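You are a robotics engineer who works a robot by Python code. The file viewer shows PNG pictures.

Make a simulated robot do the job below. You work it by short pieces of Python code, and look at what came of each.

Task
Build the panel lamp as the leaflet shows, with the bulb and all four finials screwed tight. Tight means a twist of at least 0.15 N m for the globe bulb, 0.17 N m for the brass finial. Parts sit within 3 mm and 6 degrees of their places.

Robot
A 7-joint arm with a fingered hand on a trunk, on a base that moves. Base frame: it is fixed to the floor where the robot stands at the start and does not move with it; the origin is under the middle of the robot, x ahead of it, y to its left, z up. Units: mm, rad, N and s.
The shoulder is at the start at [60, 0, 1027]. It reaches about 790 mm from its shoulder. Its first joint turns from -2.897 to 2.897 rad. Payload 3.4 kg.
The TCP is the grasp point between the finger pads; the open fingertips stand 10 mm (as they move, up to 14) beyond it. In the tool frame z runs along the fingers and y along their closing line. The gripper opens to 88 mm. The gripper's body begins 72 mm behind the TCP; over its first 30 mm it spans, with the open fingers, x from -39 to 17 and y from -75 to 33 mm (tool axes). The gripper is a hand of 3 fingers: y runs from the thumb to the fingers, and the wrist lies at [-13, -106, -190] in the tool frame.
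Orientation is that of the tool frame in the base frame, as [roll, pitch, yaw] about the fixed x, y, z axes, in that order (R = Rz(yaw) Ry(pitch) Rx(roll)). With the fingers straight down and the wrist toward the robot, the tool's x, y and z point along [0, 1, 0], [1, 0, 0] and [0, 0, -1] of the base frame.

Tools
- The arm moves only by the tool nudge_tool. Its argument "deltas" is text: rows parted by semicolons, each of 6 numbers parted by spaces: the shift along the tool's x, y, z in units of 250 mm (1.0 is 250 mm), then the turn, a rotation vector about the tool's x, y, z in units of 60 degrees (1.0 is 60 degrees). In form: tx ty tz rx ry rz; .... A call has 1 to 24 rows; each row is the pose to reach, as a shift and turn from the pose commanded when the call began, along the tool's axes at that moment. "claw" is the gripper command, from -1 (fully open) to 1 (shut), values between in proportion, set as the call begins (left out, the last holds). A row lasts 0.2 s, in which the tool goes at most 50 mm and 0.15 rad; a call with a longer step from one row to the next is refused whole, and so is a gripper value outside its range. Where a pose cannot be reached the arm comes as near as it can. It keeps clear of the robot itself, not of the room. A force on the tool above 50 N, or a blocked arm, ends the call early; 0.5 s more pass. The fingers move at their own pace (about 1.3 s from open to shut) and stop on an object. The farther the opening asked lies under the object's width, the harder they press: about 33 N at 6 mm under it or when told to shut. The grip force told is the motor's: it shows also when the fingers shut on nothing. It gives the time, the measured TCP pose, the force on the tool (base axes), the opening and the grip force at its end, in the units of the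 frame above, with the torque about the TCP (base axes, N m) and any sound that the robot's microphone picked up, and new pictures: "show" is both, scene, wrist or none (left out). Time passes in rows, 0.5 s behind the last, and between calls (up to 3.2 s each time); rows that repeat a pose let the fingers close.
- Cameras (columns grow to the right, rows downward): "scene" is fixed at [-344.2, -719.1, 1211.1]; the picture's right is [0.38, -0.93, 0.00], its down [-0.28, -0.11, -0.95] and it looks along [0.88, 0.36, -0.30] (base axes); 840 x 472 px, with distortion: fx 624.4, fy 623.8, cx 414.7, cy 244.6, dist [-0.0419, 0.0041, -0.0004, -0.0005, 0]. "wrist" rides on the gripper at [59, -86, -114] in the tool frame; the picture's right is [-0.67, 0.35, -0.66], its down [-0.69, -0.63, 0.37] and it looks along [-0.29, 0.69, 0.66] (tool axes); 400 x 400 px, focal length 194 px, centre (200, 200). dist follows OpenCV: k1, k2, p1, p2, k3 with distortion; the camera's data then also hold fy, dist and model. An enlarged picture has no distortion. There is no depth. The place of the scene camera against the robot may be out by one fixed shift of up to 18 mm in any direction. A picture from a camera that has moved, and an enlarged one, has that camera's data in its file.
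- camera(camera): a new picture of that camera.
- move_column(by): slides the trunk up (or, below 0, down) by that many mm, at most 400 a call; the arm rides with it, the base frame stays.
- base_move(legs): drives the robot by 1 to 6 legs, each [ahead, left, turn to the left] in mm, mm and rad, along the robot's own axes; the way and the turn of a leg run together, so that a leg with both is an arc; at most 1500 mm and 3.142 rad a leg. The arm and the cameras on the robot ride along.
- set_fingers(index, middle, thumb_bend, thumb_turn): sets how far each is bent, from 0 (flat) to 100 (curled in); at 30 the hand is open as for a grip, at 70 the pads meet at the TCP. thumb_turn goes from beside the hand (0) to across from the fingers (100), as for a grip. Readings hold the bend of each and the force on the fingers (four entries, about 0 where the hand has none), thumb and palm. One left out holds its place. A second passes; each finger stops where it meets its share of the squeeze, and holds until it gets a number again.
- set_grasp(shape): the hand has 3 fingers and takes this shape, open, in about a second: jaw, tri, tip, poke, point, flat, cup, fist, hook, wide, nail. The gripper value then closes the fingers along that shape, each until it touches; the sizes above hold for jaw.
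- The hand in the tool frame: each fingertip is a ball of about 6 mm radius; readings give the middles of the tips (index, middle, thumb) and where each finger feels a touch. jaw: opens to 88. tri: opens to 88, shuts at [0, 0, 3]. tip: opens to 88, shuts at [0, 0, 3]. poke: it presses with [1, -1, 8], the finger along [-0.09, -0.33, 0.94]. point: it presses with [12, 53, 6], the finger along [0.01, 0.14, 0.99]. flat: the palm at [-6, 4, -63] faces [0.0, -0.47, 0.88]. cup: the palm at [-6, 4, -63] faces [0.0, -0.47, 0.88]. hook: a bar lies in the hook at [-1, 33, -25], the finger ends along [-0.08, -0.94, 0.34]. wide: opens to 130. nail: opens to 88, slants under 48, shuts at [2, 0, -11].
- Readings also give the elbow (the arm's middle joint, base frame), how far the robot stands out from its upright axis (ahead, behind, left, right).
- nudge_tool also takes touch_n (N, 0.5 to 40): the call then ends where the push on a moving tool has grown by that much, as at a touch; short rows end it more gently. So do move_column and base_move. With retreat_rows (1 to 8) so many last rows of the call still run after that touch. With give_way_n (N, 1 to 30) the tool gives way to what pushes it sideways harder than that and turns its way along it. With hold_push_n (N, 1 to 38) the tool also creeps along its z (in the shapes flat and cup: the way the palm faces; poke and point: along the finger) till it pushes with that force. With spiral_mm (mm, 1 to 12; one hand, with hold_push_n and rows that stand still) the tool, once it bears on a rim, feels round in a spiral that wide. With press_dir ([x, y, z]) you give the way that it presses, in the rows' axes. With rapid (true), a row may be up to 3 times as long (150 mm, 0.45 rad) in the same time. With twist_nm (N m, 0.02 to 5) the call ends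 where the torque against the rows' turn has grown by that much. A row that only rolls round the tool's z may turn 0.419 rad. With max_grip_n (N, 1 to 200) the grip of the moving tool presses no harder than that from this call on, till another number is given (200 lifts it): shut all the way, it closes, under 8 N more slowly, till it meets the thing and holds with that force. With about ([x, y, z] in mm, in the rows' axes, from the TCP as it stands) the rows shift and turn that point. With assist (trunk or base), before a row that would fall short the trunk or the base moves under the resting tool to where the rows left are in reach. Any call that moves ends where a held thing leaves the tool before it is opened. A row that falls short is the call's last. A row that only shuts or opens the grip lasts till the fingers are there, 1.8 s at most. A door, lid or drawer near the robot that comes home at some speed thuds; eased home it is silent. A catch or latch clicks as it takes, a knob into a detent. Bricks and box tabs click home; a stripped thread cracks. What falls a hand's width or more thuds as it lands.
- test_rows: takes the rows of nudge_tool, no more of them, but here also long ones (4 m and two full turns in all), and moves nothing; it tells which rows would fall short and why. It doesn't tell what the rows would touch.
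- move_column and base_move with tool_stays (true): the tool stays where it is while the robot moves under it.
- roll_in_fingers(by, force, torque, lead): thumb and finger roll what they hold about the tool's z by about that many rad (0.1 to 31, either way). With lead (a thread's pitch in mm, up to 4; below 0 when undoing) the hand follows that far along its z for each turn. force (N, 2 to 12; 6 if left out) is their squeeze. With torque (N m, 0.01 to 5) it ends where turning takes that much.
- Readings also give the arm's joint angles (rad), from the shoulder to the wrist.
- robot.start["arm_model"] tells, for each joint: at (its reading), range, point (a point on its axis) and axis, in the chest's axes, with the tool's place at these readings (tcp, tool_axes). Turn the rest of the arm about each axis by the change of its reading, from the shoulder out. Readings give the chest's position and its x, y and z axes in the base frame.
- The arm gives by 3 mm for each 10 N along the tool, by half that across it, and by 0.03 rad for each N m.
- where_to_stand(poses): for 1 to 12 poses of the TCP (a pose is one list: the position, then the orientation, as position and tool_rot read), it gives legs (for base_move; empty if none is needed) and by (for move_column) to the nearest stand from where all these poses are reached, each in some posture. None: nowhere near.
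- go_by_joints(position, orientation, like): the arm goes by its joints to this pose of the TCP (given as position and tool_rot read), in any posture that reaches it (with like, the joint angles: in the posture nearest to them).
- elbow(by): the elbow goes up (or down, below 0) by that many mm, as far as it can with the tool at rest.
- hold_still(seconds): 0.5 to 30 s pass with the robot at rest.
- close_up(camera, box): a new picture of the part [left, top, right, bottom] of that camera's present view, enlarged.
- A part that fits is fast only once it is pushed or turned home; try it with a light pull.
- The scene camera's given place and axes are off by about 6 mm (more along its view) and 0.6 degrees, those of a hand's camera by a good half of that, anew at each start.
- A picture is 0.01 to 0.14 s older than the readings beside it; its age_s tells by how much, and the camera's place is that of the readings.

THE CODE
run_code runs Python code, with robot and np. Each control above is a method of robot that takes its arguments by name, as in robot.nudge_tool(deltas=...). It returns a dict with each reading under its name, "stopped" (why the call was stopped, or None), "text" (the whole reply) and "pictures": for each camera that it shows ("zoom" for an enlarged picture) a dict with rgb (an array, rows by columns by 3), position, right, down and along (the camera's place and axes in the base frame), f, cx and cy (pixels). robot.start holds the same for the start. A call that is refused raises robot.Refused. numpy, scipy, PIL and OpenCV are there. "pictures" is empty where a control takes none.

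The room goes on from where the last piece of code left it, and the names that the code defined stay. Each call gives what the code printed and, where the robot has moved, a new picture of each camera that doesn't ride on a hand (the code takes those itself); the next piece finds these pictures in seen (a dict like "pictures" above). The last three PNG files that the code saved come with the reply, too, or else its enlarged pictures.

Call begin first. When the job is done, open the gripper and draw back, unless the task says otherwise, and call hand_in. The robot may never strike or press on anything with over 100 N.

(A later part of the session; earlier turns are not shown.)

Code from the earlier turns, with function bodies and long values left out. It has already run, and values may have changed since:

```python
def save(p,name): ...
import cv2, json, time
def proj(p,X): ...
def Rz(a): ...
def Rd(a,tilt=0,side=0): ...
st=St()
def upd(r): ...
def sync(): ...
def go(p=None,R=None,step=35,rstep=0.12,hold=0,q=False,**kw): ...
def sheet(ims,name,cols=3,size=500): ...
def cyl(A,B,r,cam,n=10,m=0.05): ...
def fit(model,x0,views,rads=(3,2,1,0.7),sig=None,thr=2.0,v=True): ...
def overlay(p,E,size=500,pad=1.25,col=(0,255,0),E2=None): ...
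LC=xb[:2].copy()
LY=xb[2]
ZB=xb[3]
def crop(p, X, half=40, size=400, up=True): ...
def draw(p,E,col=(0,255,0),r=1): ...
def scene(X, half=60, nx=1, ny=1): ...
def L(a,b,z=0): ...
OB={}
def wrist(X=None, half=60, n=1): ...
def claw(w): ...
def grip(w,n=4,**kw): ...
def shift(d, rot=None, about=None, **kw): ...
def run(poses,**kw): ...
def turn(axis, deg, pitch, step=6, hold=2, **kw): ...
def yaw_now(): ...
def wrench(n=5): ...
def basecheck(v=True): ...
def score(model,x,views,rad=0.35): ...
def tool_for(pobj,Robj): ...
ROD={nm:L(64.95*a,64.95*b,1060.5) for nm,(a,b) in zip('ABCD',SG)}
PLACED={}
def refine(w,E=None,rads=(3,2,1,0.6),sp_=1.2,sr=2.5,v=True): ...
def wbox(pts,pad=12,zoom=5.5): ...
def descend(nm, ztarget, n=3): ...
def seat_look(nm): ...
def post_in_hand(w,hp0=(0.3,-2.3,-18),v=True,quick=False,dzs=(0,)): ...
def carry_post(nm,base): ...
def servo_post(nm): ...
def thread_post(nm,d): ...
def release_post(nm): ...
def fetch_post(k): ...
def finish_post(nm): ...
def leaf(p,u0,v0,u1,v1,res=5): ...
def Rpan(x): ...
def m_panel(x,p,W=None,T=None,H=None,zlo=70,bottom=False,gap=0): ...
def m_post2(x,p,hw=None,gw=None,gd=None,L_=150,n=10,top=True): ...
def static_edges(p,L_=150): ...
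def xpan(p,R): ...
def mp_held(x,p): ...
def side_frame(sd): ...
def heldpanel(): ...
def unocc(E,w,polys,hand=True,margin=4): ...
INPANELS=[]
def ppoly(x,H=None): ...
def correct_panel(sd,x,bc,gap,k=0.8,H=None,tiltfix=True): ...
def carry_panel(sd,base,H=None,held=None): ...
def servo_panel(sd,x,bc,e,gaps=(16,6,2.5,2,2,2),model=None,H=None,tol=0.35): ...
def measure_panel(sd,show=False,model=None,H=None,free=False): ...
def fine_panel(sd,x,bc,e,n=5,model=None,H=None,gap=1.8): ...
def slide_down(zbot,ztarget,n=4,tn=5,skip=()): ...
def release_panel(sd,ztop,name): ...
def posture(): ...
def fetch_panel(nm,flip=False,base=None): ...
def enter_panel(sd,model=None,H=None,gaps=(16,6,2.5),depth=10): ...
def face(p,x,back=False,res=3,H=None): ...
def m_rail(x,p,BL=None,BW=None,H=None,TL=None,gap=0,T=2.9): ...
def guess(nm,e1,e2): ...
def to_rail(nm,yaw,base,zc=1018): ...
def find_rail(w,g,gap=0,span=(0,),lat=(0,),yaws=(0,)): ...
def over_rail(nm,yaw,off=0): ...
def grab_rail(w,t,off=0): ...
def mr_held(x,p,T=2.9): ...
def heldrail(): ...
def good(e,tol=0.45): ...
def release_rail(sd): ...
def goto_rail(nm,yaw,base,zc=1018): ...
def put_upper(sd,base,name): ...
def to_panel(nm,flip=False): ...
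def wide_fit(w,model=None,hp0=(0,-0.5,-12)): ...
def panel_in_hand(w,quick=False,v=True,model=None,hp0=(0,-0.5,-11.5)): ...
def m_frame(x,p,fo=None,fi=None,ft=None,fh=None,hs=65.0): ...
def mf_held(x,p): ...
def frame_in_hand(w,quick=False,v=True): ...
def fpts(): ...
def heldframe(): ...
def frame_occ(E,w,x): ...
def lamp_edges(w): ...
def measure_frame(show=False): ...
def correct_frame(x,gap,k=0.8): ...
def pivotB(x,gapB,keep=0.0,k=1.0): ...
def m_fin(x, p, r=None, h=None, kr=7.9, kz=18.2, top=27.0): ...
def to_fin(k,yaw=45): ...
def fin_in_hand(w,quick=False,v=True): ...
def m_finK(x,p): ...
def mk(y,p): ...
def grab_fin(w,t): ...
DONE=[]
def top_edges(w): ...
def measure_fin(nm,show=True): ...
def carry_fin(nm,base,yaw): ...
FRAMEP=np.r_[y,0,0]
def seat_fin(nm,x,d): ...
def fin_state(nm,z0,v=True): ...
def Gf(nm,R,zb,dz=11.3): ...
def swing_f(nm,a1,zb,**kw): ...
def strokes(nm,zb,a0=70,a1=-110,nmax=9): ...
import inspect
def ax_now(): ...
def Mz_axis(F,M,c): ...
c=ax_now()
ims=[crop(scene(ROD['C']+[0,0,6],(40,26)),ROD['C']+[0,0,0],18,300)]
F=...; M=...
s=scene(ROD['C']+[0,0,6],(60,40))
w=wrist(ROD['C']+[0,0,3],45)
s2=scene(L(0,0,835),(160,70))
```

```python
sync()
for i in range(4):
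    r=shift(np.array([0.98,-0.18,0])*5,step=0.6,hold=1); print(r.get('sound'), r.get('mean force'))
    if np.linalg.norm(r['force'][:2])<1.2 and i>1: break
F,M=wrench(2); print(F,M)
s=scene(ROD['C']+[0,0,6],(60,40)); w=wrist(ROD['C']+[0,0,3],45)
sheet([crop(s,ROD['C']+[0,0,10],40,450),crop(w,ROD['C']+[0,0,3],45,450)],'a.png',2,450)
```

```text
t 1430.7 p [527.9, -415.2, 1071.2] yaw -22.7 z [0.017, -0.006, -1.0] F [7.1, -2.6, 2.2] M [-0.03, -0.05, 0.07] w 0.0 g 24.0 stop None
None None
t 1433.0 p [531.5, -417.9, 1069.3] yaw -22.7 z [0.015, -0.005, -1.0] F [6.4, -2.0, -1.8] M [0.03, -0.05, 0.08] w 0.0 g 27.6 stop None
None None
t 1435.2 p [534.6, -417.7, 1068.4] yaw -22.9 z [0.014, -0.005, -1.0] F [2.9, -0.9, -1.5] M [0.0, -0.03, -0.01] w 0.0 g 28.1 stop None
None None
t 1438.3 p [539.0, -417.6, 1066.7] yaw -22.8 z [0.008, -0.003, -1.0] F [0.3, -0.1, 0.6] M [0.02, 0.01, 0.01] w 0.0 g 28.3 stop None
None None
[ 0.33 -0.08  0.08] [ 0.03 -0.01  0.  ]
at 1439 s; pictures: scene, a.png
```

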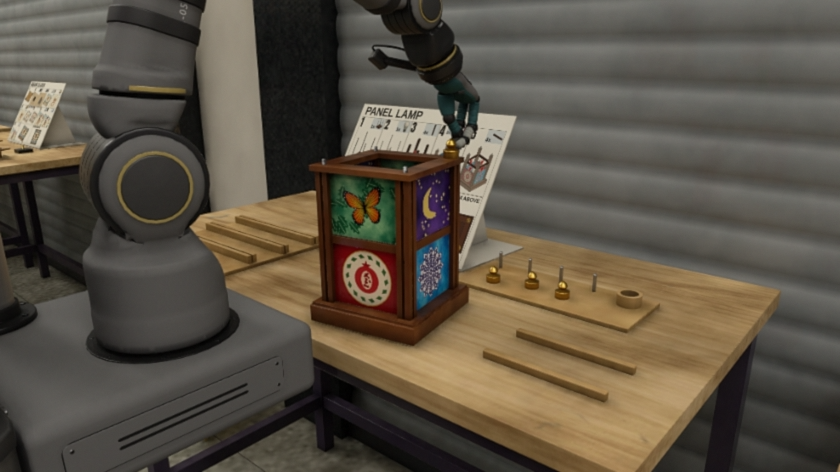

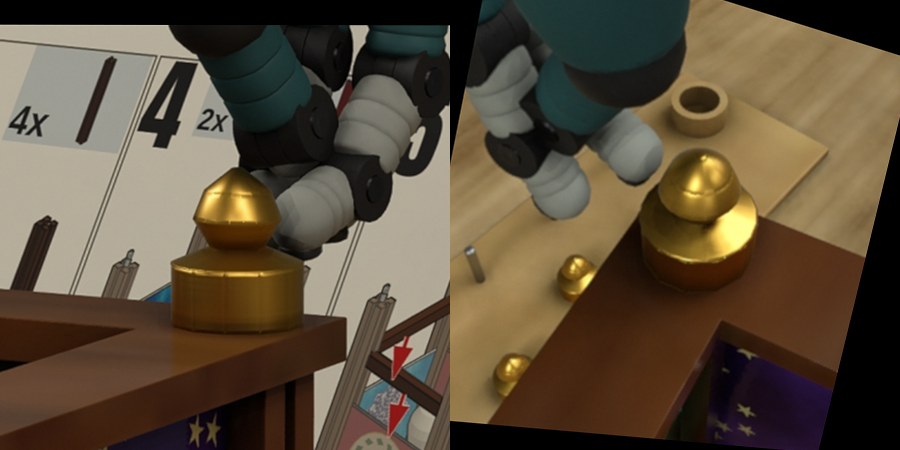

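```python
shift([5,-1,4],step=2,q=True); shift([0,0,40],step=8,hold=1,q=True)
grip(40,7,max_grip_n=13)
basecheck()
x,s=fin_state('C',1053.7)
sheet([draw(crop(s,ROD['C']+[0,0,6],30,450),m_finK(x,s))],'b.png',1,450)
```

```text
t 1444.5 p [544.9, -419.8, 1110.8] yaw -22.8 z [0.009, -0.004, -1.0] F [-0.4, -0.1, -0.2] M [0.0, 0.01, 0.0] w 39.1 g 0.0 stop None
   ff [0.0, 0.0, 0.1, 0.1, 0.1, 0.0] tips [[8.1, 26.6, 4.5], [-6.4, 25.8, 3.4], [0.7, -27.3, 2.5]] bend [51.0, 52.0, 52.0, 100.0]
base moved [-0.64 -0.52 -0.51] med 0.17
finial C bottom z 1052.93 off [ 0.02 -0.04] score 0.34
at 1445 s; pictures: scene, b.png
```

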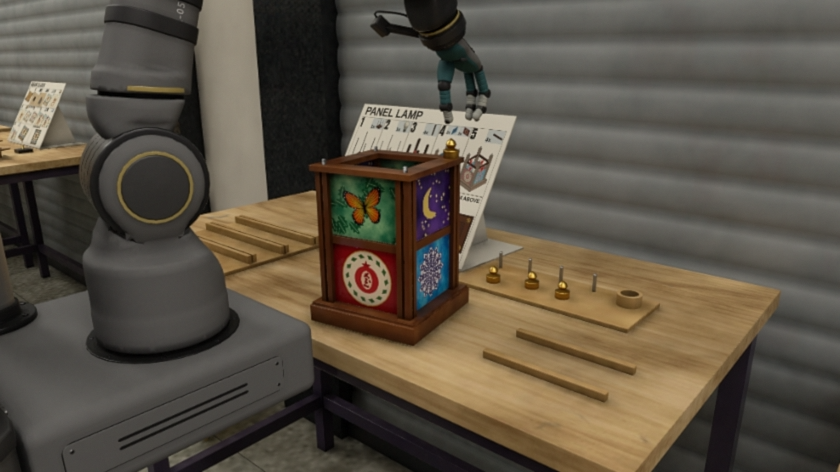

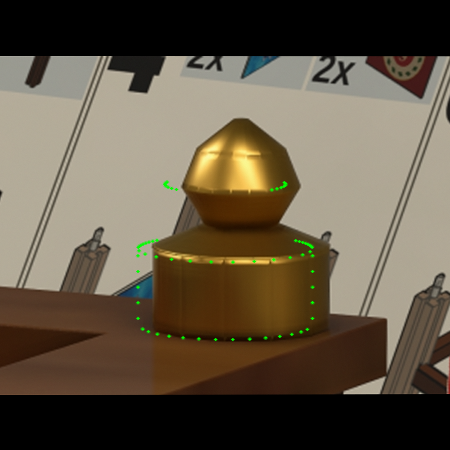

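```python
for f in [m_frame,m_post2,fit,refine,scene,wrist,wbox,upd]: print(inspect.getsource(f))
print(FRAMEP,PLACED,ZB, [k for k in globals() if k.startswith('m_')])
s=scene(L(0,0,940),(150,150)); save(s,'a.png')
s=scene(L(0,0,1050),(130,50)); 
save({'rgb':overlay(s,m_frame(FRAMEP,s),900,1.0)},'b.png')
```

```text
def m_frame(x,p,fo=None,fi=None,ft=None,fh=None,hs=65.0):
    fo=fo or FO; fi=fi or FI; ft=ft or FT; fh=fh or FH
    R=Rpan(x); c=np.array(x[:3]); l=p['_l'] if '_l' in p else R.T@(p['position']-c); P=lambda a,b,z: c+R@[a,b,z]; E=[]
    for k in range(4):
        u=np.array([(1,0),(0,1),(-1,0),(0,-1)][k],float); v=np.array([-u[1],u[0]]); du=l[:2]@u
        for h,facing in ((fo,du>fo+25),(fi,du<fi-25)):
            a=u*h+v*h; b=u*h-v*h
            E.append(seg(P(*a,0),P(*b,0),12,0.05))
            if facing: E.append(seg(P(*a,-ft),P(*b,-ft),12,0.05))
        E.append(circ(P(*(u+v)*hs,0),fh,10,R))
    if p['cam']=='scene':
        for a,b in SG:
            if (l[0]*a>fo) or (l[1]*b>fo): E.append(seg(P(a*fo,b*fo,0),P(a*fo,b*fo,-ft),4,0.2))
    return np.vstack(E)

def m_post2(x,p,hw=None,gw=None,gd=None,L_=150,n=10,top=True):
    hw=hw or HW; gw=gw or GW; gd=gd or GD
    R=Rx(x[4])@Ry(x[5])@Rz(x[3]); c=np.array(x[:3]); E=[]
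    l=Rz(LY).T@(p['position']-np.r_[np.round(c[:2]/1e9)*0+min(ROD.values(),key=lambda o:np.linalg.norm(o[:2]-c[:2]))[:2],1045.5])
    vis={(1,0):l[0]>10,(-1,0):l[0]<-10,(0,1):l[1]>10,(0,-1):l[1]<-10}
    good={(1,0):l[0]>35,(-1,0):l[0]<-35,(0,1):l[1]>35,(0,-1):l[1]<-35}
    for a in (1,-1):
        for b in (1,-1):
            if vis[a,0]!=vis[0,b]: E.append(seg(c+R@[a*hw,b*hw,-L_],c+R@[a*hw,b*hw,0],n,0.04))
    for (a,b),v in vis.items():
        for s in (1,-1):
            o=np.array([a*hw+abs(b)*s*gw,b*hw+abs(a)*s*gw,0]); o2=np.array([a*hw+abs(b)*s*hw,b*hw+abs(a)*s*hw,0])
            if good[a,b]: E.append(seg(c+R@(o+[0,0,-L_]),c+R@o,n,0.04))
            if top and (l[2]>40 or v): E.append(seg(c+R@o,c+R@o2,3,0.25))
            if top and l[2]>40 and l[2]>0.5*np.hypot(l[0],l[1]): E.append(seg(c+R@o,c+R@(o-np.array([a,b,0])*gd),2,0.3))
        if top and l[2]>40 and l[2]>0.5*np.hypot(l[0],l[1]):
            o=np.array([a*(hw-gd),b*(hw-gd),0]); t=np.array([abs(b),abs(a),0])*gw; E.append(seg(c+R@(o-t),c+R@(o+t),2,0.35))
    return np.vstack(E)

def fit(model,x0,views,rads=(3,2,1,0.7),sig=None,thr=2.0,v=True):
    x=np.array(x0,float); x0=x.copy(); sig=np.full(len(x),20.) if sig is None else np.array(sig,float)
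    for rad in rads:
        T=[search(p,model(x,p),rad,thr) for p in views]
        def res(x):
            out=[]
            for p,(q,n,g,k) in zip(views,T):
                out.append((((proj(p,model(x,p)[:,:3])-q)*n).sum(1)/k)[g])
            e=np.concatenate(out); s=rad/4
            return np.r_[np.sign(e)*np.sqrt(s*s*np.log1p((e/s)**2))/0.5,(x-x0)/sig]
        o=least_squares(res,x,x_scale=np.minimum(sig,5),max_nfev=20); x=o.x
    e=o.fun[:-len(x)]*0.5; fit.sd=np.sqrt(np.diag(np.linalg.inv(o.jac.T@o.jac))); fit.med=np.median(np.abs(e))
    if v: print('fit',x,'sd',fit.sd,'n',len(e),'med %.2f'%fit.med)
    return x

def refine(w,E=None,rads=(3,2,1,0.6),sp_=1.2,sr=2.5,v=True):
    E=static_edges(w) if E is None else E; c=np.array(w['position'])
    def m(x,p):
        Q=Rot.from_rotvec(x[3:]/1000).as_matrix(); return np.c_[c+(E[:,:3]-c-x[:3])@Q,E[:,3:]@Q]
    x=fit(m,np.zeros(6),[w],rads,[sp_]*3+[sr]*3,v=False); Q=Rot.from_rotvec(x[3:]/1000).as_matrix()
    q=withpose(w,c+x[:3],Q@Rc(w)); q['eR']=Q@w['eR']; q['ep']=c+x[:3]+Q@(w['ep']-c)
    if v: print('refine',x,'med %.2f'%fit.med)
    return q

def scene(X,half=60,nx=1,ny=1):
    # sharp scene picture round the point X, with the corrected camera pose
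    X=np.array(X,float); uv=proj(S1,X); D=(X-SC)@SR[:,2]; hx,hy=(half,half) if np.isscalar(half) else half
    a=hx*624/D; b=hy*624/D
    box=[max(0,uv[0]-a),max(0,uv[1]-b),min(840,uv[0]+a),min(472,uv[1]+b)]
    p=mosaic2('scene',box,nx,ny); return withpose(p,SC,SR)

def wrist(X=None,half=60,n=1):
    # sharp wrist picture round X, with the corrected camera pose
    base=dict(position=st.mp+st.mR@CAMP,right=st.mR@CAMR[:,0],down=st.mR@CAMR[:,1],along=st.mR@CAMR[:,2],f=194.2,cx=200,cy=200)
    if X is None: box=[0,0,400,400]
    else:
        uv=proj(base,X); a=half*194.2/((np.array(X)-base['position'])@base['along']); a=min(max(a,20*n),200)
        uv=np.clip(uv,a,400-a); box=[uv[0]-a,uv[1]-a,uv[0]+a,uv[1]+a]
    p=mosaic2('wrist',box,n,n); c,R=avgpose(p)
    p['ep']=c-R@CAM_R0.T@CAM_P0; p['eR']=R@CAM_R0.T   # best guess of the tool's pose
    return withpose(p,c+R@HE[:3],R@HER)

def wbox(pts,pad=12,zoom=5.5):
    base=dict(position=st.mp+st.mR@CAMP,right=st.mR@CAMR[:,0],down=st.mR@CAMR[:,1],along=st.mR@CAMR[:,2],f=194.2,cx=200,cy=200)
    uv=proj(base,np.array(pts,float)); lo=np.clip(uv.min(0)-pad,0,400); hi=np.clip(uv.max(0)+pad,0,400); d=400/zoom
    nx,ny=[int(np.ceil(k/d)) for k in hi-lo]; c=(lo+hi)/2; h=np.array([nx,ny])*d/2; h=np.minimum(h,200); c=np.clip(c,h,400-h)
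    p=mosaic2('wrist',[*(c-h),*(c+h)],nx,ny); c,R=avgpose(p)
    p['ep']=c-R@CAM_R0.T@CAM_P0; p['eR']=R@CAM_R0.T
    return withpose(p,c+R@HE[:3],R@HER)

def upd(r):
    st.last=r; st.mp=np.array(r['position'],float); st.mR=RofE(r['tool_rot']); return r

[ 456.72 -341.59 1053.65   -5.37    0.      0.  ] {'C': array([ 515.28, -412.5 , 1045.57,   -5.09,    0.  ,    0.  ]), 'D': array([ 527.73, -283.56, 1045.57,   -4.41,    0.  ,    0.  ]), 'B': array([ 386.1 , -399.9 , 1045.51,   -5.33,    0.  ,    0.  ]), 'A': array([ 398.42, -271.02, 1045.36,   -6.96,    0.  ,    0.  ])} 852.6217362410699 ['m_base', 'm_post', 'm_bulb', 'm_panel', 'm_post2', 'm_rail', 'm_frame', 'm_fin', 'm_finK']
at 1445 s; pictures: a.png, b.png
```

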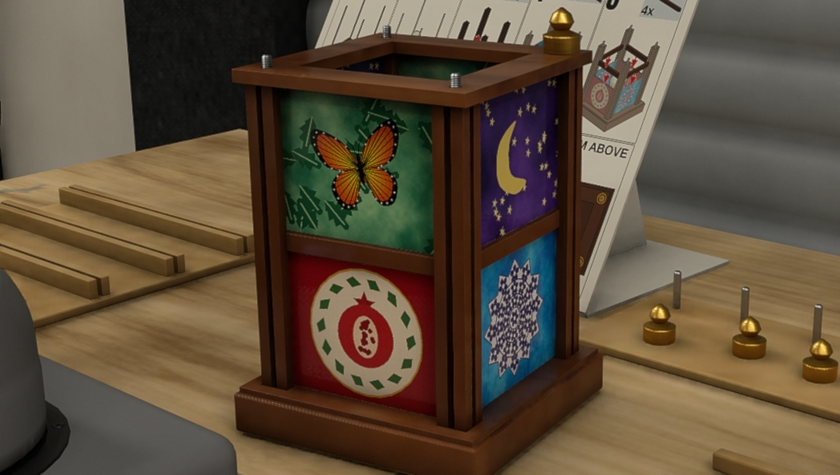

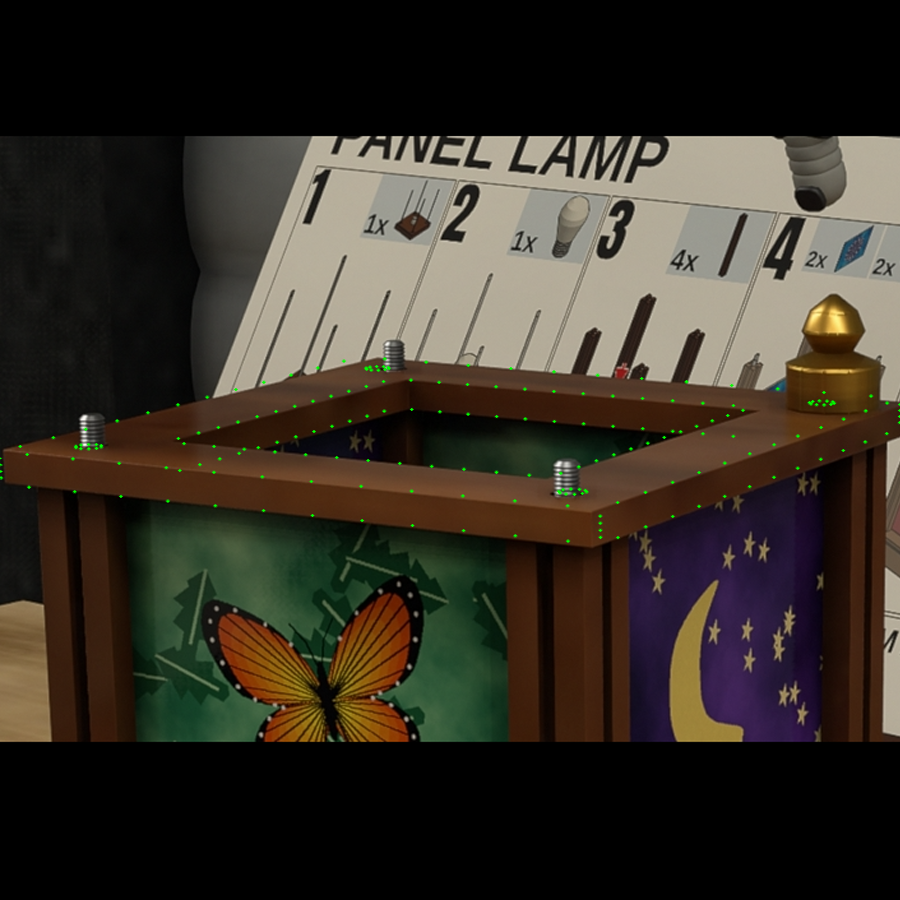

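```python
import copy
def lamp_T(x):
    Q=Rz(x[2]); c=np.r_[LC,0]
    return lambda P: c+Q@(np.array(P[:3],float)-c)+[x[0],x[1],0]
def lamp_edges(p):
    cam=p['position']; p.pop('_l',None); p.pop('_v',None); E=[m_frame(FRAMEP,p)]
    for nm in 'ABCD':
        if nm in DONE: E.append(m_fin(np.r_[ROD[nm][:2],1053.5,0,0],{'position':cam}))
        else: E+= [cyl(ROD[nm]-[0,0,6],ROD[nm]-[0,0,1.2],2.55,cam,6)]*2
    E.append(frame_occ(unocc(np.vstack([m_post2(PLACED[nm],p,L_=190,top=False) for nm in 'ABCD']),p,[np.array(P) for P in INPANELS],False),p,FRAMEP))
    return np.vstack(E)
def lamp_fit(x0=(0,0,0),rads=(2.5,1.5,1,0.6,0.4),show=True,extra=[]):
    s=scene(L(0,0,950),(125,125),3,3); views=[s]+extra
    for p in views: p['_E']=lamp_edges(p) if p['cam']=='scene' else top_edges(p)
    def m(x,p):
        E=p['_E']; Q=Rz(x[2]); c=np.r_[LC,0]
        return np.c_[(E[:,:3]-c)@Q.T+c+[x[0],x[1],0],E[:,3:]@Q.T]
    x=fit(m,x0,views,rads,[2,2,3])
    if show: save({'rgb':overlay(s,m(x,s),1000,1.0)},'a.png')
    return x
DONE.append('C')
x=lamp_fit((0,-0.6,-1.8))
print(INPANELS[0], OB.keys())
```

```text
fit [-1.11 -2.04 -1.65] sd [0.28 0.14 0.05] n 397 med 0.10
[array([ 397.57, -277.7 ,  941.6 ]), array([ 386.72, -393.19,  941.6 ]), array([ 386.72, -393.19,  853.  ]), array([ 397.57, -277.7 ,  853.  ])] dict_keys(['rodA', 'rodB', 'rodC', 'rodD', 'leaflet', 'wall', 'base', 'bulb', 'PC', 'PD', 'PB', 'PA', 'in_front_low', 'in_left_low', 'in_back_low', 'in_right_low', 'rail_left', 'rail_back', 'rail_right', 'rail_front', 'in_back_up', 'in_left_up', 'in_right_up', 'in_front_up', 'pin0', 'pin1', 'pin2', 'pin3', 'fin0', 'fin1', 'fin2', 'fin3', 'cup', 'frame'])
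at 1445 s; pictures: a.png
```

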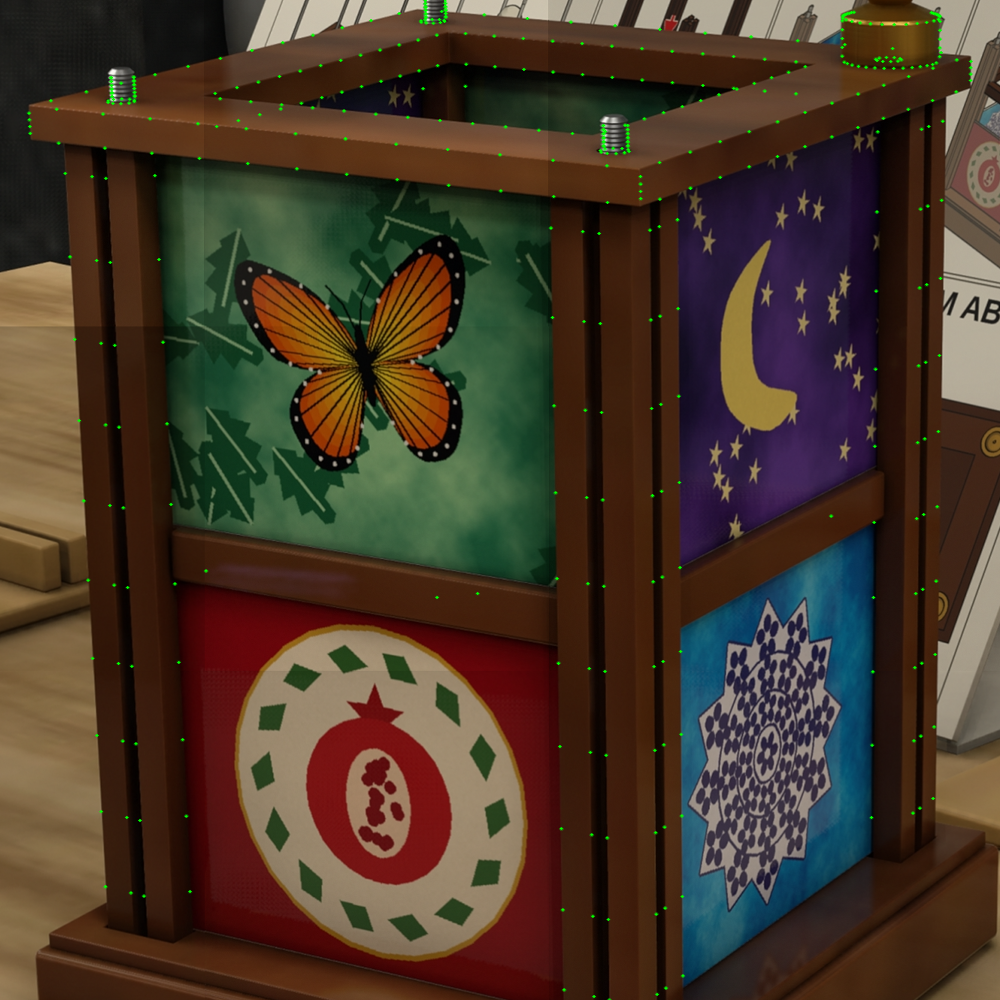

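```python
def apply_lamp(x):
    global LC,LY,FRAMEP,INPANELS
    T=lamp_T(x)
    for nm in 'ABCD':
        ROD[nm]=T(ROD[nm]); P=PLACED[nm].copy(); P[:3]=T(P); P[3]+=x[2]; PLACED[nm]=P
    F=FRAMEP.copy(); F[:3]=T(F); F[3]+=x[2]; FRAMEP=F
    INPANELS=[[T(q) for q in P] for P in INPANELS]
    for k in OB:
        if k.startswith(('rod','P','in_','rail_','finon')) or k in ('base','bulb','frame'):
            O=OB[k].copy(); O[:,:3]=[T(q) for q in O[:,:3]]; OB[k]=O
    LC=np.array(LC)+x[:2]; LY=LY+x[2]
apply_lamp(x); OB.pop('fin3',None)
print(LC,LY,ROD)
def fin_tool(nm,zb=1053.5,show=False):
    # where the finial on rod nm stands in the tool frame, by the wrist camera
    X=np.r_[ROD[nm][:2],zb]; w=wrist(X+[0,0,10],28); y=X+st.off
    best=None
    for d in ([0,0,0],[2,0,0],[-2,0,0],[0,2,0],[0,-2,0]):
        x=np.r_[y+d,0,0]; w['_v']=w['position']-x[:3]
        x=fit(m_finK,x,[w],(2,1.2,0.7,0.4),[2,2,.7,.3,.3],v=False); sc=score(m_finK,x,[w])
        if best is None or sc>best[0]: best=(sc,x)
    sc,x=best; t=w['eR'].T@(x[:3]-w['ep'])
    print('  finial in tool',t,'score %.2f'%sc,'world off',x[:3]-X)
    if show: save({'rgb':overlay(w,m_finK(x,w),450,1.8)},'a.png')
    return t,sc,w,x
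st.off=np.zeros(3)
R=Rd(20); go(Gf('C',R,1053.5)+[0,0,40],R,step=8,q=True,claw=claw(38)); go(Gf('C',R,1053.5)+[0,0,14],R,step=4,hold=3)
t,sc,w,xx=fin_tool('C',show=True)
```

```text
[ 455.75 -344.14] -7.183835611146905 {'A': array([ 399.43, -271.58, 1060.5 ]), 'B': array([ 383.19, -400.46, 1060.5 ]), 'C': array([ 512.07, -416.71, 1060.5 ]), 'D': array([ 528.31, -287.83, 1060.5 ])}
t 1448.5 p [509.9, -417.1, 1076.3] yaw 19.7 z [0.005, -0.0, -1.0] F [-0.3, -0.3, -0.6] M [-0.02, -0.01, 0.03] w 37.8 g 0.1 stop None
  finial in tool [-0.32  1.21 22.32] score 0.74 world off [-0.54  0.04  0.25]
at 1449 s; pictures: scene, a.png
```

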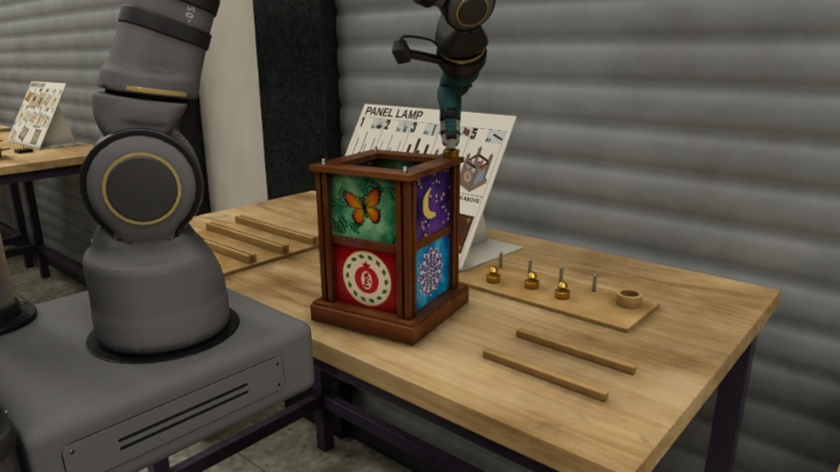

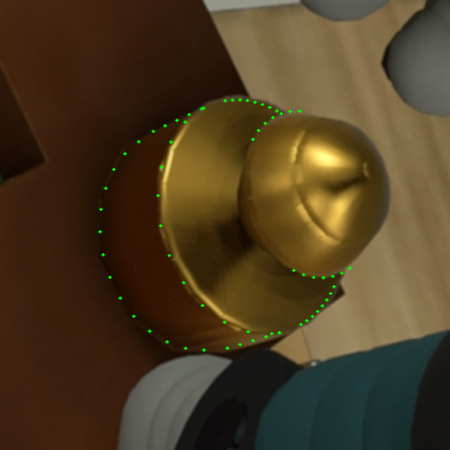

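```python
def E(): return np.round(st.mp-st.p,1)
for i in range(3):
    r=upd(robot.hold_still(seconds=1)); print(E(),r['chest position'],r['joint angles'])
for d in ([0,0,6],[2,0,0],[-2,0,0],[0,2,0],[0,-2,0]):
    r=shift(d,step=2,hold=3,q=True); print(d,E(),r['chest position'],r['joint angles'])
for dg in (15,15,15,-15,-15,-15,-15,-15):
    r=run([(st.p,Rz(-dg*k/6)@st.R) for k in (1,2,3,4,5,6,6,6)]); print(round(yaw_now()),E(),r['chest position'],r['joint angles'])
```

```text
[-3.3 -0.7 -2.4] [44.8, -228.7, 1087.9] [0.468, 0.169, 0.234, 1.756, 0.613, 0.901, -1.244]
[-3.3 -0.7 -2.4] [44.8, -228.7, 1087.9] [0.468, 0.169, 0.234, 1.756, 0.613, 0.901, -1.244]
[-3.3 -0.8 -2.4] [44.8, -228.7, 1087.9] [0.468, 0.169, 0.234, 1.756, 0.613, 0.901, -1.244]
[0, 0, 6] [-3.8 -1.2 -2.9] [44.8, -228.7, 1087.9] [0.468, 0.164, 0.232, 1.742, 0.607, 0.916, -1.232]
[2, 0, 0] [-3.4  0.8 -3.8] [44.8, -228.7, 1087.9] [0.464, 0.171, 0.234, 1.735, 0.604, 0.913, -1.227]
[-2, 0, 0] [-3.3  1.4 -2.4] [44.8, -228.7, 1087.9] [0.466, 0.162, 0.234, 1.744, 0.607, 0.915, -1.232]
[0, 2, 0] [-3.7  1.6 -3.3] [44.8, -228.7, 1087.9] [0.464, 0.159, 0.236, 1.751, 0.607, 0.911, -1.229]
[0, -2, 0] [-2.6  0.5 -1.7] [44.8, -228.7, 1087.9] [0.466, 0.161, 0.234, 1.745, 0.607, 0.916, -1.23]
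5 [-3.2 -0.4 -3.6] [44.7, -228.7, 1087.9] [0.414, 0.082, 0.218, 1.834, 0.513, 0.75, -0.925]
-10 [-4.4 -0.4 -2. ] [44.7, -228.6, 1087.9] [0.36, 0.019, 0.222, 1.908, 0.311, 0.618, -0.51]
-25 [-3.3  0.5 -2.9] [44.7, -228.6, 1087.9] [0.314, -0.003, 0.251, 1.934, -0.038, 0.567, 0.058]
-10 [-2.9  0.8 -3. ] [44.7, -228.6, 1087.9] [0.353, 0.026, 0.215, 1.901, 0.307, 0.618, -0.508]
5 [-3.4 -1.1 -2. ] [44.8, -228.7, 1087.9] [0.401, 0.086, 0.204, 1.834, 0.515, 0.752, -0.927]
20 [-3.5 -0.8 -2.1] [44.8, -228.7, 1087.9] [0.449, 0.168, 0.213, 1.738, 0.606, 0.922, -1.23]
35 [-4.5 -0.7 -2.6] [44.9, -228.8, 1087.9] [0.48, 0.267, 0.232, 1.613, 0.614, 1.107, -1.45]
50 [-2.8 -0.  -3.4] [44.9, -228.8, 1087.9] [0.487, 0.377, 0.258, 1.466, 0.572, 1.283, -1.62]
at 1471 s; pictures: scene
```

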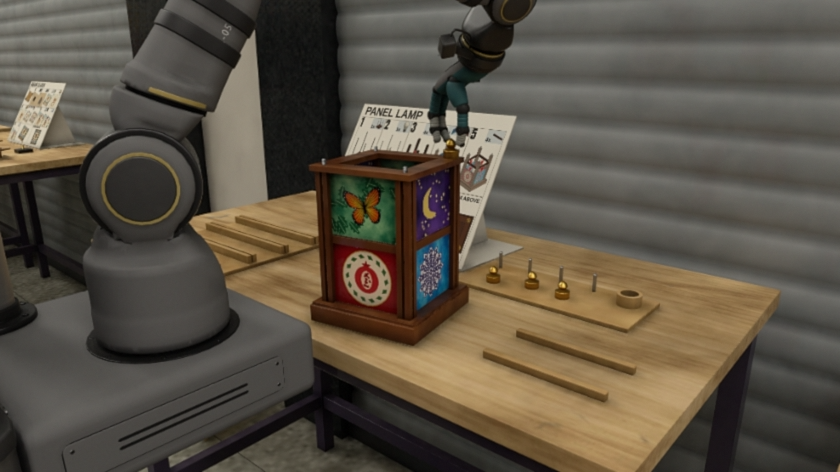

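```python
st.p=st.p+[-3.45,0,-2.75]
def unwrap(nm,s=None,zb=1053.6):
    s=s or scene(ROD[nm]+[0,0,4],(34,19)); c=np.r_[ROD[nm][:2],zb]; v=s['position']-c; a0=np.arctan2(v[1],v[0])
    th=np.radians(np.linspace(-75,75,450)); z=np.linspace(12,-1.5,60)
    TH,Z=np.meshgrid(th,z); P=np.c_[(c[0]+11.6*np.cos(a0+TH)).ravel(),(c[1]+11.6*np.sin(a0+TH)).ravel(),(zb+Z).ravel()]
    uv=proj(s,P).reshape(60,450,2).astype(np.float32); im=cv2.remap(np.ascontiguousarray(s['rgb']),uv[...,0],uv[...,1],cv2.INTER_CUBIC)
    g=im.astype(np.float32).mean(2); h=g-cv2.GaussianBlur(g,(0,0),sigmaX=7,sigmaY=0.1); h=np.clip(128+h*14,0,255).astype(np.uint8)
    out=np.vstack([im,np.dstack([h]*3)]).copy()
    for k in range(0,451,30): out[:5,min(k,449)]=(0,255,0)
    return out
def center_fin(nm,dz=10.6,zb=1053.5,tol=0.35,ty=-1.2,tx=0.0):
    for i in range(5):
        t,sc,w,x=fin_tool(nm,zb); assert sc>0.4
        e=t-[tx,ty,dz]
        if np.linalg.norm(e[:2])<tol and abs(e[2])<0.5: break
        if e[2]>4: e[2]-=1.5
        r=shift(st.R@e*0.9,step=1.5,hold=2,q=True)
    return t,w,x
UW=[unwrap('C')]
go(Gf('C',st.R,1053.5)+[0,0,12],step=2,q=True,hold=1,claw=claw(36))
t,w,xx=center_fin('C')
print(E(),st.last['mean force'])
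save({'rgb':overlay(w,m_finK(xx,w),450,1.8)},'a.png'); save({'rgb':cv2.resize(np.vstack(UW),None,fx=2,fy=2)},'b.png')
```

```text
finial in tool [ 0.71 -2.14 21.71] score 0.72 world off [-0.13  0.1   0.27]
  finial in tool [ 0.76 -0.94 14.67] score 0.69 world off [-0.8   0.41 -0.03]
  finial in tool [-0.76 -0.84 12.38] score 0.69 world off [-0.45  0.28  0.1 ]
  finial in tool [ 0.33 -1.45  9.84] score 0.75 world off [-0.9   0.16  0.26]
  finial in tool [-0.31 -1.12 11.53] score 0.66 world off [-0.35  0.44  0.24]
[ 0.6 -0.7 -1. ] [0.03, 0.02, -0.09]
at 1477 s; pictures: scene, a.png, b.png
```

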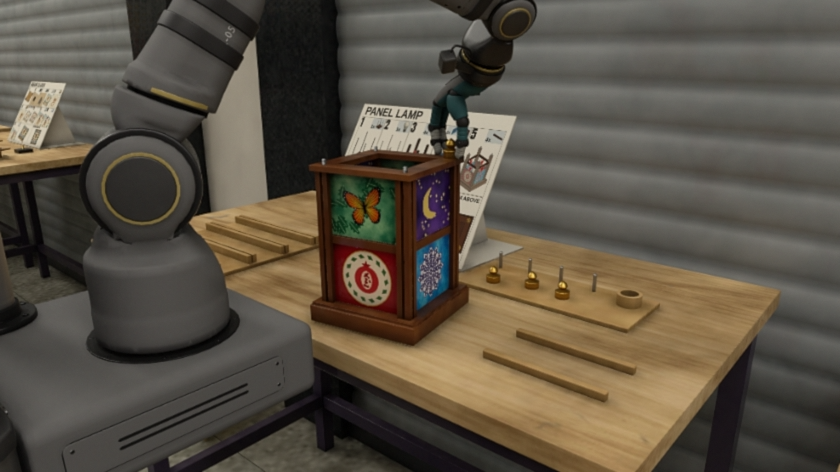

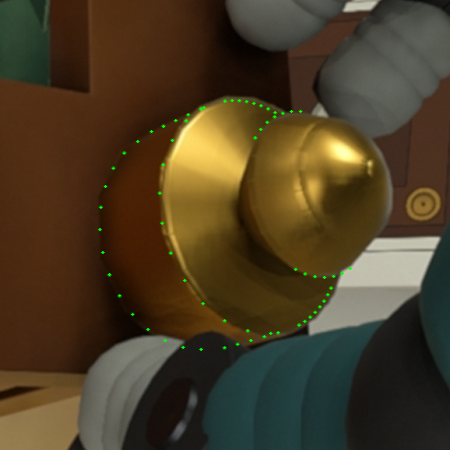

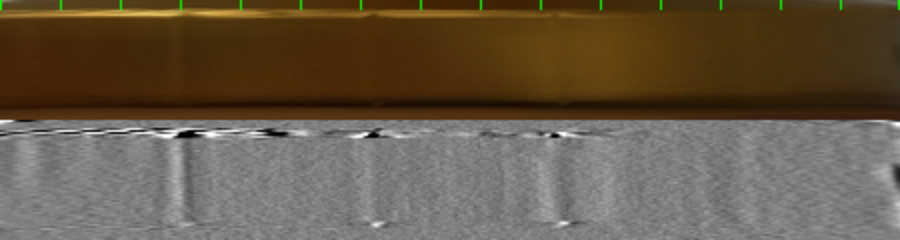

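```python
def rep(r): print('   yaw %.1f'%yaw_now(),'F',r['force'],'M',r['moment'],'w',r['grip_width'],'ff',[r['finger forces'][i] for i in (0,1,4)],'tips',[t[:2] for t in r['fingertips']],r['stopped'] or '',r.get('sound') or '')
def turnq(deg,step=2.5,pitch=1.0,hold=0,c=(0,-1.2),**kw):
    a=st.p+st.R@np.r_[c,0]; a[2]=0; n=max(1,int(np.ceil(abs(deg)/step))); ps=[]
    for k in range(1,n+1):
        Q=Rz(-deg*k/n); ps.append((a+Q@(st.p-a)-[0,0,pitch*deg*k/n/360],Q@st.R))
    return run(ps+[ps[-1]]*hold,**kw)
def tstroke(nm,g=22,steps=(10,6,6,6),goal=0.25):
    r=run([(st.p,st.R)]*6,claw=-0.2+1.2,max_grip_n=g); rep(r); peak=0
    for dg in steps:
        r=turnq(dg); rep(r); peak=max(peak,r['moment'][2]); ff=r['finger forces']
        if r['stopped'] or r['moment'][2]>=goal or np.hypot(*r['force'][:2])>5 or min(ff[0],ff[1])<0.33*max(ff[0],ff[1]): break
    r=run([(st.p,st.R)]*5,claw=claw(36)); rep(r)
    return peak
t,sc,w,xx=fin_tool('C')
print(tstroke('C'))
UW.append(unwrap('C')); t,sc,w,xx=fin_tool('C')
save({'rgb':cv2.resize(np.vstack(UW),None,fx=2,fy=2)},'b.png')
```

```text
finial in tool [ 0.43 -1.23  9.53] score 0.73 world off [-0.95 -0.45  0.1 ]
   yaw 50.0 F [-2.7, 0.9, 0.3] M [0.09, -0.06, -0.01] w 11.9 ff [9.2, 9.0, 18.3] tips [[7.2, 9.1], [-7.4, 11.1], [1.0, -13.4]]  
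   yaw 40.0 F [-5.9, 3.3, -0.1] M [0.07, -0.07, 0.08] w 11.0 ff [10.6, 10.3, 20.5] tips [[5.6, 9.0], [-7.9, 11.8], [-1.9, -13.8]]  
   yaw 40.0 F [0.1, 0.2, -0.1] M [0.02, 0.02, 0.01] w 36.6 ff [0.1, 0.0, 0.0] tips [[6.5, 24.2], [-7.3, 24.7], [-0.3, -24.5]]  
0.08
  finial in tool [-1.53 -1.07  8.83] score 0.72 world off [-1.    0.47  0.3 ]
at 1483 s; pictures: scene, b.png
```

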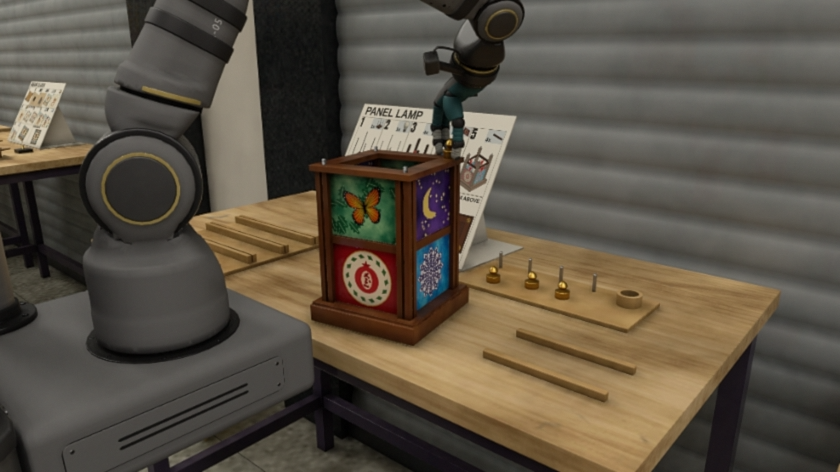

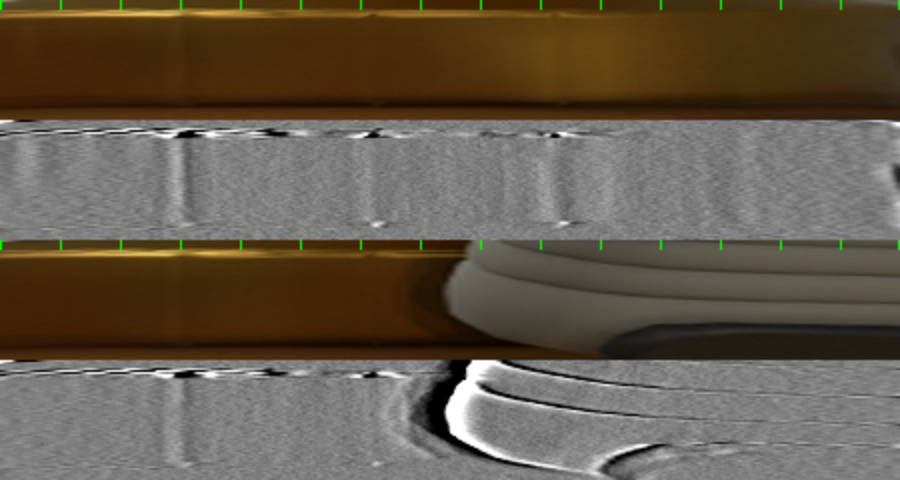

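```python
def tstroke(nm,g=22,steps=((12,5.0),(7,0),(7,-1.2),(7,-1.2),(7,-1.2)),goal=0.25,fmax=6):
    r=run([(st.p,st.R)]*5,claw=1,max_grip_n=g); rep(r); peak=0
    for dg,cy in steps:
        r=turnq(dg,c=(0,cy)); rep(r); peak=max(peak,r['moment'][2]); ff=r['finger forces']
        if r['stopped'] or r['moment'][2]>=goal or np.hypot(*r['force'][:2])>fmax or min(ff[0],ff[1])<0.33*max(ff[0],ff[1]): break
    r=run([(st.p,st.R)]*5,claw=claw(36)); rep(r)
    return peak
def rep(r): print('   yaw %.1f'%yaw_now(),'Ft',np.round(st.R.T@r['force'],1),'M',r['moment'],'w',r['grip_width'],'ff',[r['finger forces'][i] for i in (0,1,4)],'tips',[t[:2] for t in r['fingertips']],r['stopped'] or '',r.get('sound') or '')
def park(nm,yaw,dz=10.4,tx=0.0):
    R=Rd(yaw); a0=yaw_now(); n=int(np.ceil(abs(yaw-a0)/7.5))+1
    G=lambda R_: np.r_[ROD[nm][:2],1053.5]+st.off-R_@[tx,-1.2,dz]
    return run([(G(Rd(a))+[0,0,2],Rd(a)) for a in np.linspace(a0,yaw,n+1)[1:]]+[(G(R),R)]*3,touch_n=4)
st.off=np.array([-0.7,0.2,0.2])
r=park('C',50); t,sc,w,xx=fin_tool('C'); print(E())
print(tstroke('C'))
r=park('C',50); UW.append(unwrap('C')); t,sc,w,xx=fin_tool('C')
save({'rgb':cv2.resize(np.vstack([UW[0],UW[-1]]),None,fx=2,fy=2)},'b.png')
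```

```text
finial in tool [ 0.08 -1.84  9.64] score 0.76 world off [-1.45 -0.14  0.48]
[-0.7  0.4  0.1]
   yaw 50.0 Ft [ 5.4 -1.  -0.1] M [0.06, 0.01, 0.04] w 13.6 ff [10.4, 9.2, 20.0] tips [[5.5, 11.2], [-10.1, 11.1], [1.2, -15.6]]  
   yaw 38.0 Ft [ 2.7 -2.  -0.7] M [0.01, -0.03, 0.04] w 12.6 ff [9.4, 11.9, 22.2] tips [[6.1, 10.2], [-7.9, 12.3], [-2.6, -15.4]]  
   yaw 31.0 Ft [ 1.3 -0.  -0.3] M [0.06, -0.09, 0.11] w 11.8 ff [9.7, 13.9, 21.0] tips [[6.7, 9.5], [-5.5, 12.8], [-2.6, -15.4]]  
   yaw 24.0 Ft [ 3.5 -1.5  0.2] M [0.0, -0.1, 0.23] w 12.1 ff [10.5, 14.2, 22.6] tips [[6.7, 9.5], [-5.5, 12.8], [-2.4, -16.1]]  
   yaw 17.0 Ft [-2.9  0.9  0.4] M [-0.01, -0.13, 0.11] w 12.5 ff [21.2, 20.1, 21.2] tips [[7.9, 11.4], [-7.9, 13.2], [1.2, -15.2]]  
   yaw 10.0 Ft [-4.7  1.5  0.2] M [-0.01, -0.07, 0.11] w 12.0 ff [12.1, 13.9, 22.1] tips [[6.1, 12.1], [-5.9, 12.2], [-0.4, -16.5]]  
   yaw 10.0 Ft [ 0.5  0.1 -0.4] M [-0.03, 0.03, 0.0] w 35.1 ff [0.1, 0.0, 0.1] tips [[7.1, 24.1], [-7.3, 23.9], [0.4, -24.9]]  
0.23
  finial in tool [ 0.29 -2.52  9.01] score 0.78 world off [-1.49  0.22  0.5 ]
at 1497 s; pictures: scene, b.png
```

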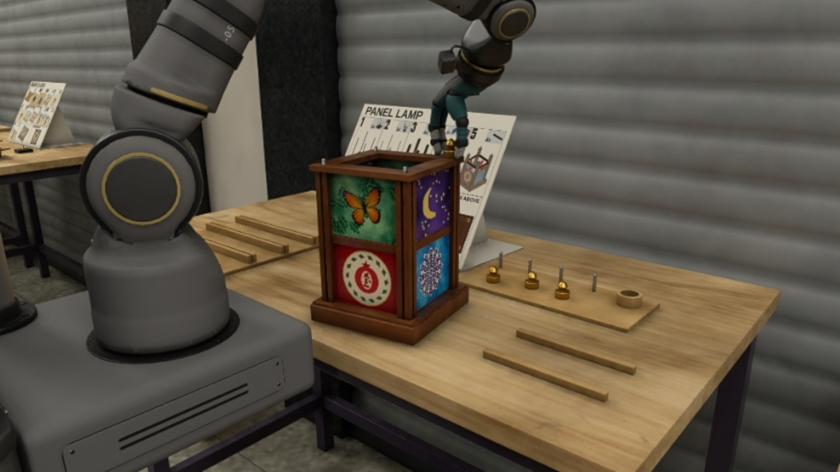

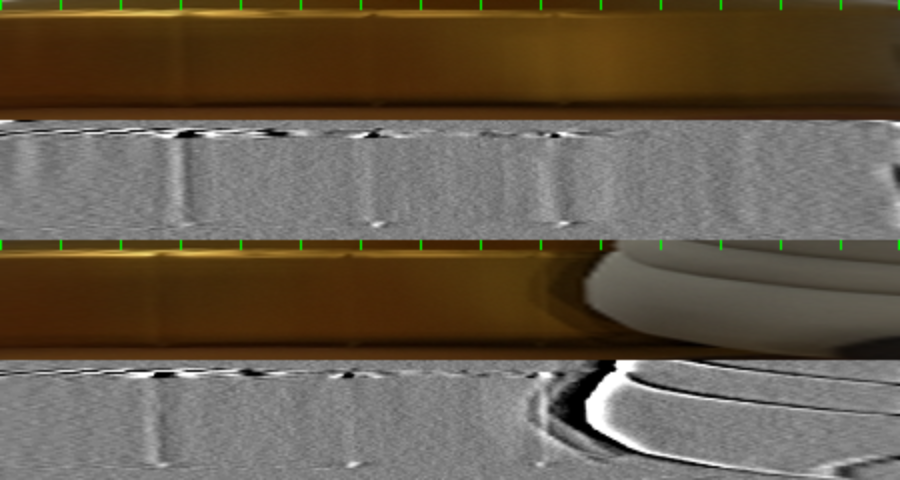

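```python
def tstroke(nm,g=29,steps=((12,3.0),(6,0),(6,-1.2),(5,-1.2),(5,-1.2),(5,-1.2)),goal=0.27,fmax=7):
    r=run([(st.p,st.R)]*5,claw=1,max_grip_n=g); rep(r); peak=0
    for dg,cy in steps:
        r=turnq(dg,c=(0,cy)); rep(r); peak=max(peak,r['moment'][2]); ff=r['finger forces']; tp=r['fingertips']
        if r['stopped'] or r['moment'][2]>=goal or np.hypot(*r['force'][:2])>fmax or min(ff[0],ff[1])<0.4*max(ff[0],ff[1]) or abs(tp[0][1]-tp[1][1]+1)>4: break
        if peak>0.19 and r['moment'][2]<peak-0.09: break
    r=run([(st.p,st.R)]*5,claw=claw(36)); rep(r)
    return peak
st.off=np.array([-1.4,0.0,0.5])
r=park('C',50); t,sc,w,xx=fin_tool('C'); print(E())
print(tstroke('C'))
r=park('C',50); UW.append(unwrap('C')); t,sc,w,xx=fin_tool('C')
save({'rgb':cv2.resize(np.vstack([UW[0],UW[-2],UW[-1]]),None,fx=2,fy=2)},'b.png')
```

```text
finial in tool [-0.3  -1.16 11.26] score 0.71 world off [-1.15  0.03  0.86]
[0.2 0.5 1.3]
   yaw 50.0 Ft [-0.1 -2.6  0.3] M [0.03, -0.18, -0.1] w 9.4 ff [14.7, 23.7, 26.5] tips [[12.1, 5.9], [-4.9, 12.9], [2.9, -15.6]]  
   yaw 38.0 Ft [0.9 3.9 0.7] M [0.04, 0.01, 0.02] w 5.9 ff [0.1, 3.8, 0.0] tips [[7.0, 3.1], [-9.6, -0.1], [3.2, 3.5]] stopped in row 5: the held thing left the tool; the commanded pose is now the measured one 
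   yaw 38.0 Ft [ 0.5 -1.9 -0.6] M [-0.01, -0.04, -0.04] w 36.3 ff [0.1, 0.0, 2.4] tips [[7.7, 23.0], [-8.6, 24.6], [-0.4, -25.9]]  
0.02
  finial in tool [-1.92  4.15  9.73] score 0.37 world off [0.79 0.35 0.47]
at 1506 s; pictures: scene, b.png
```

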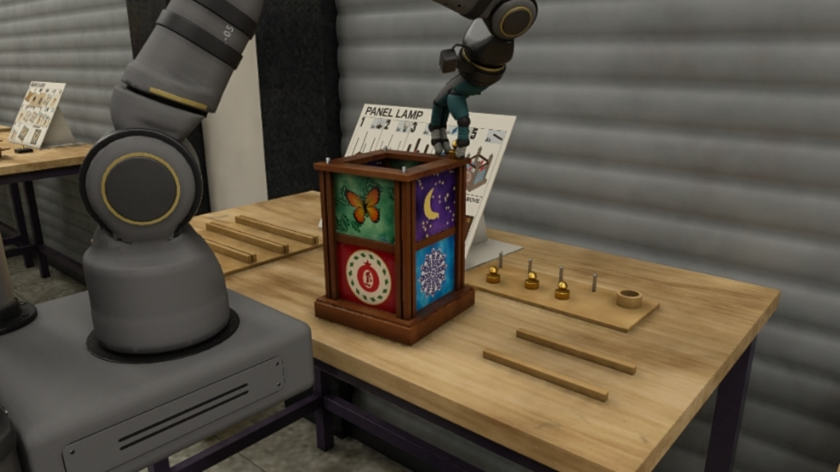

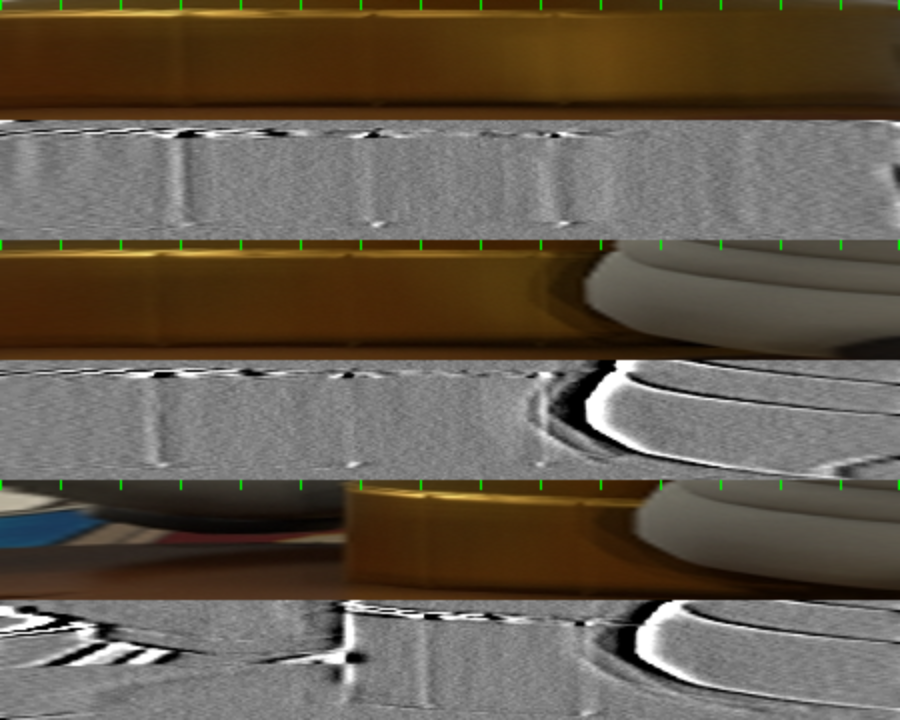

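```python
F,M=wrench(2); print(F,M,st.last['finger forces'])
s=scene(ROD['C']+[0,0,6],(50,30)); w=wrist(ROD['C']+[0,0,3],45)
sheet([crop(s,ROD['C']+[0,0,10],40,450),crop(w,ROD['C']+[0,0,3],45,450)],'b.png',2,450)
r=shift([0,0,40],step=3,hold=1,touch_n=2)
s=scene(L(0,0,950),(135,135),3,3); save({'rgb':overlay(s,lamp_edges(s),1000,1.0)},'a.png')
```

```text
[-0.27  0.41 -0.32] [-0.   -0.01 -0.01] [0.0, 0.0, 0.1, 0.0, 0.1, 0.0]
t 1510.0 p [509.6, -417.4, 1103.8] yaw 49.9 z [-0.002, -0.006, -1.0] F [-0.6, -0.7, -0.1] M [0.02, 0.01, -0.03] w 36.5 g 0.0 stop None
at 1510 s; pictures: scene, b.png, a.png
```

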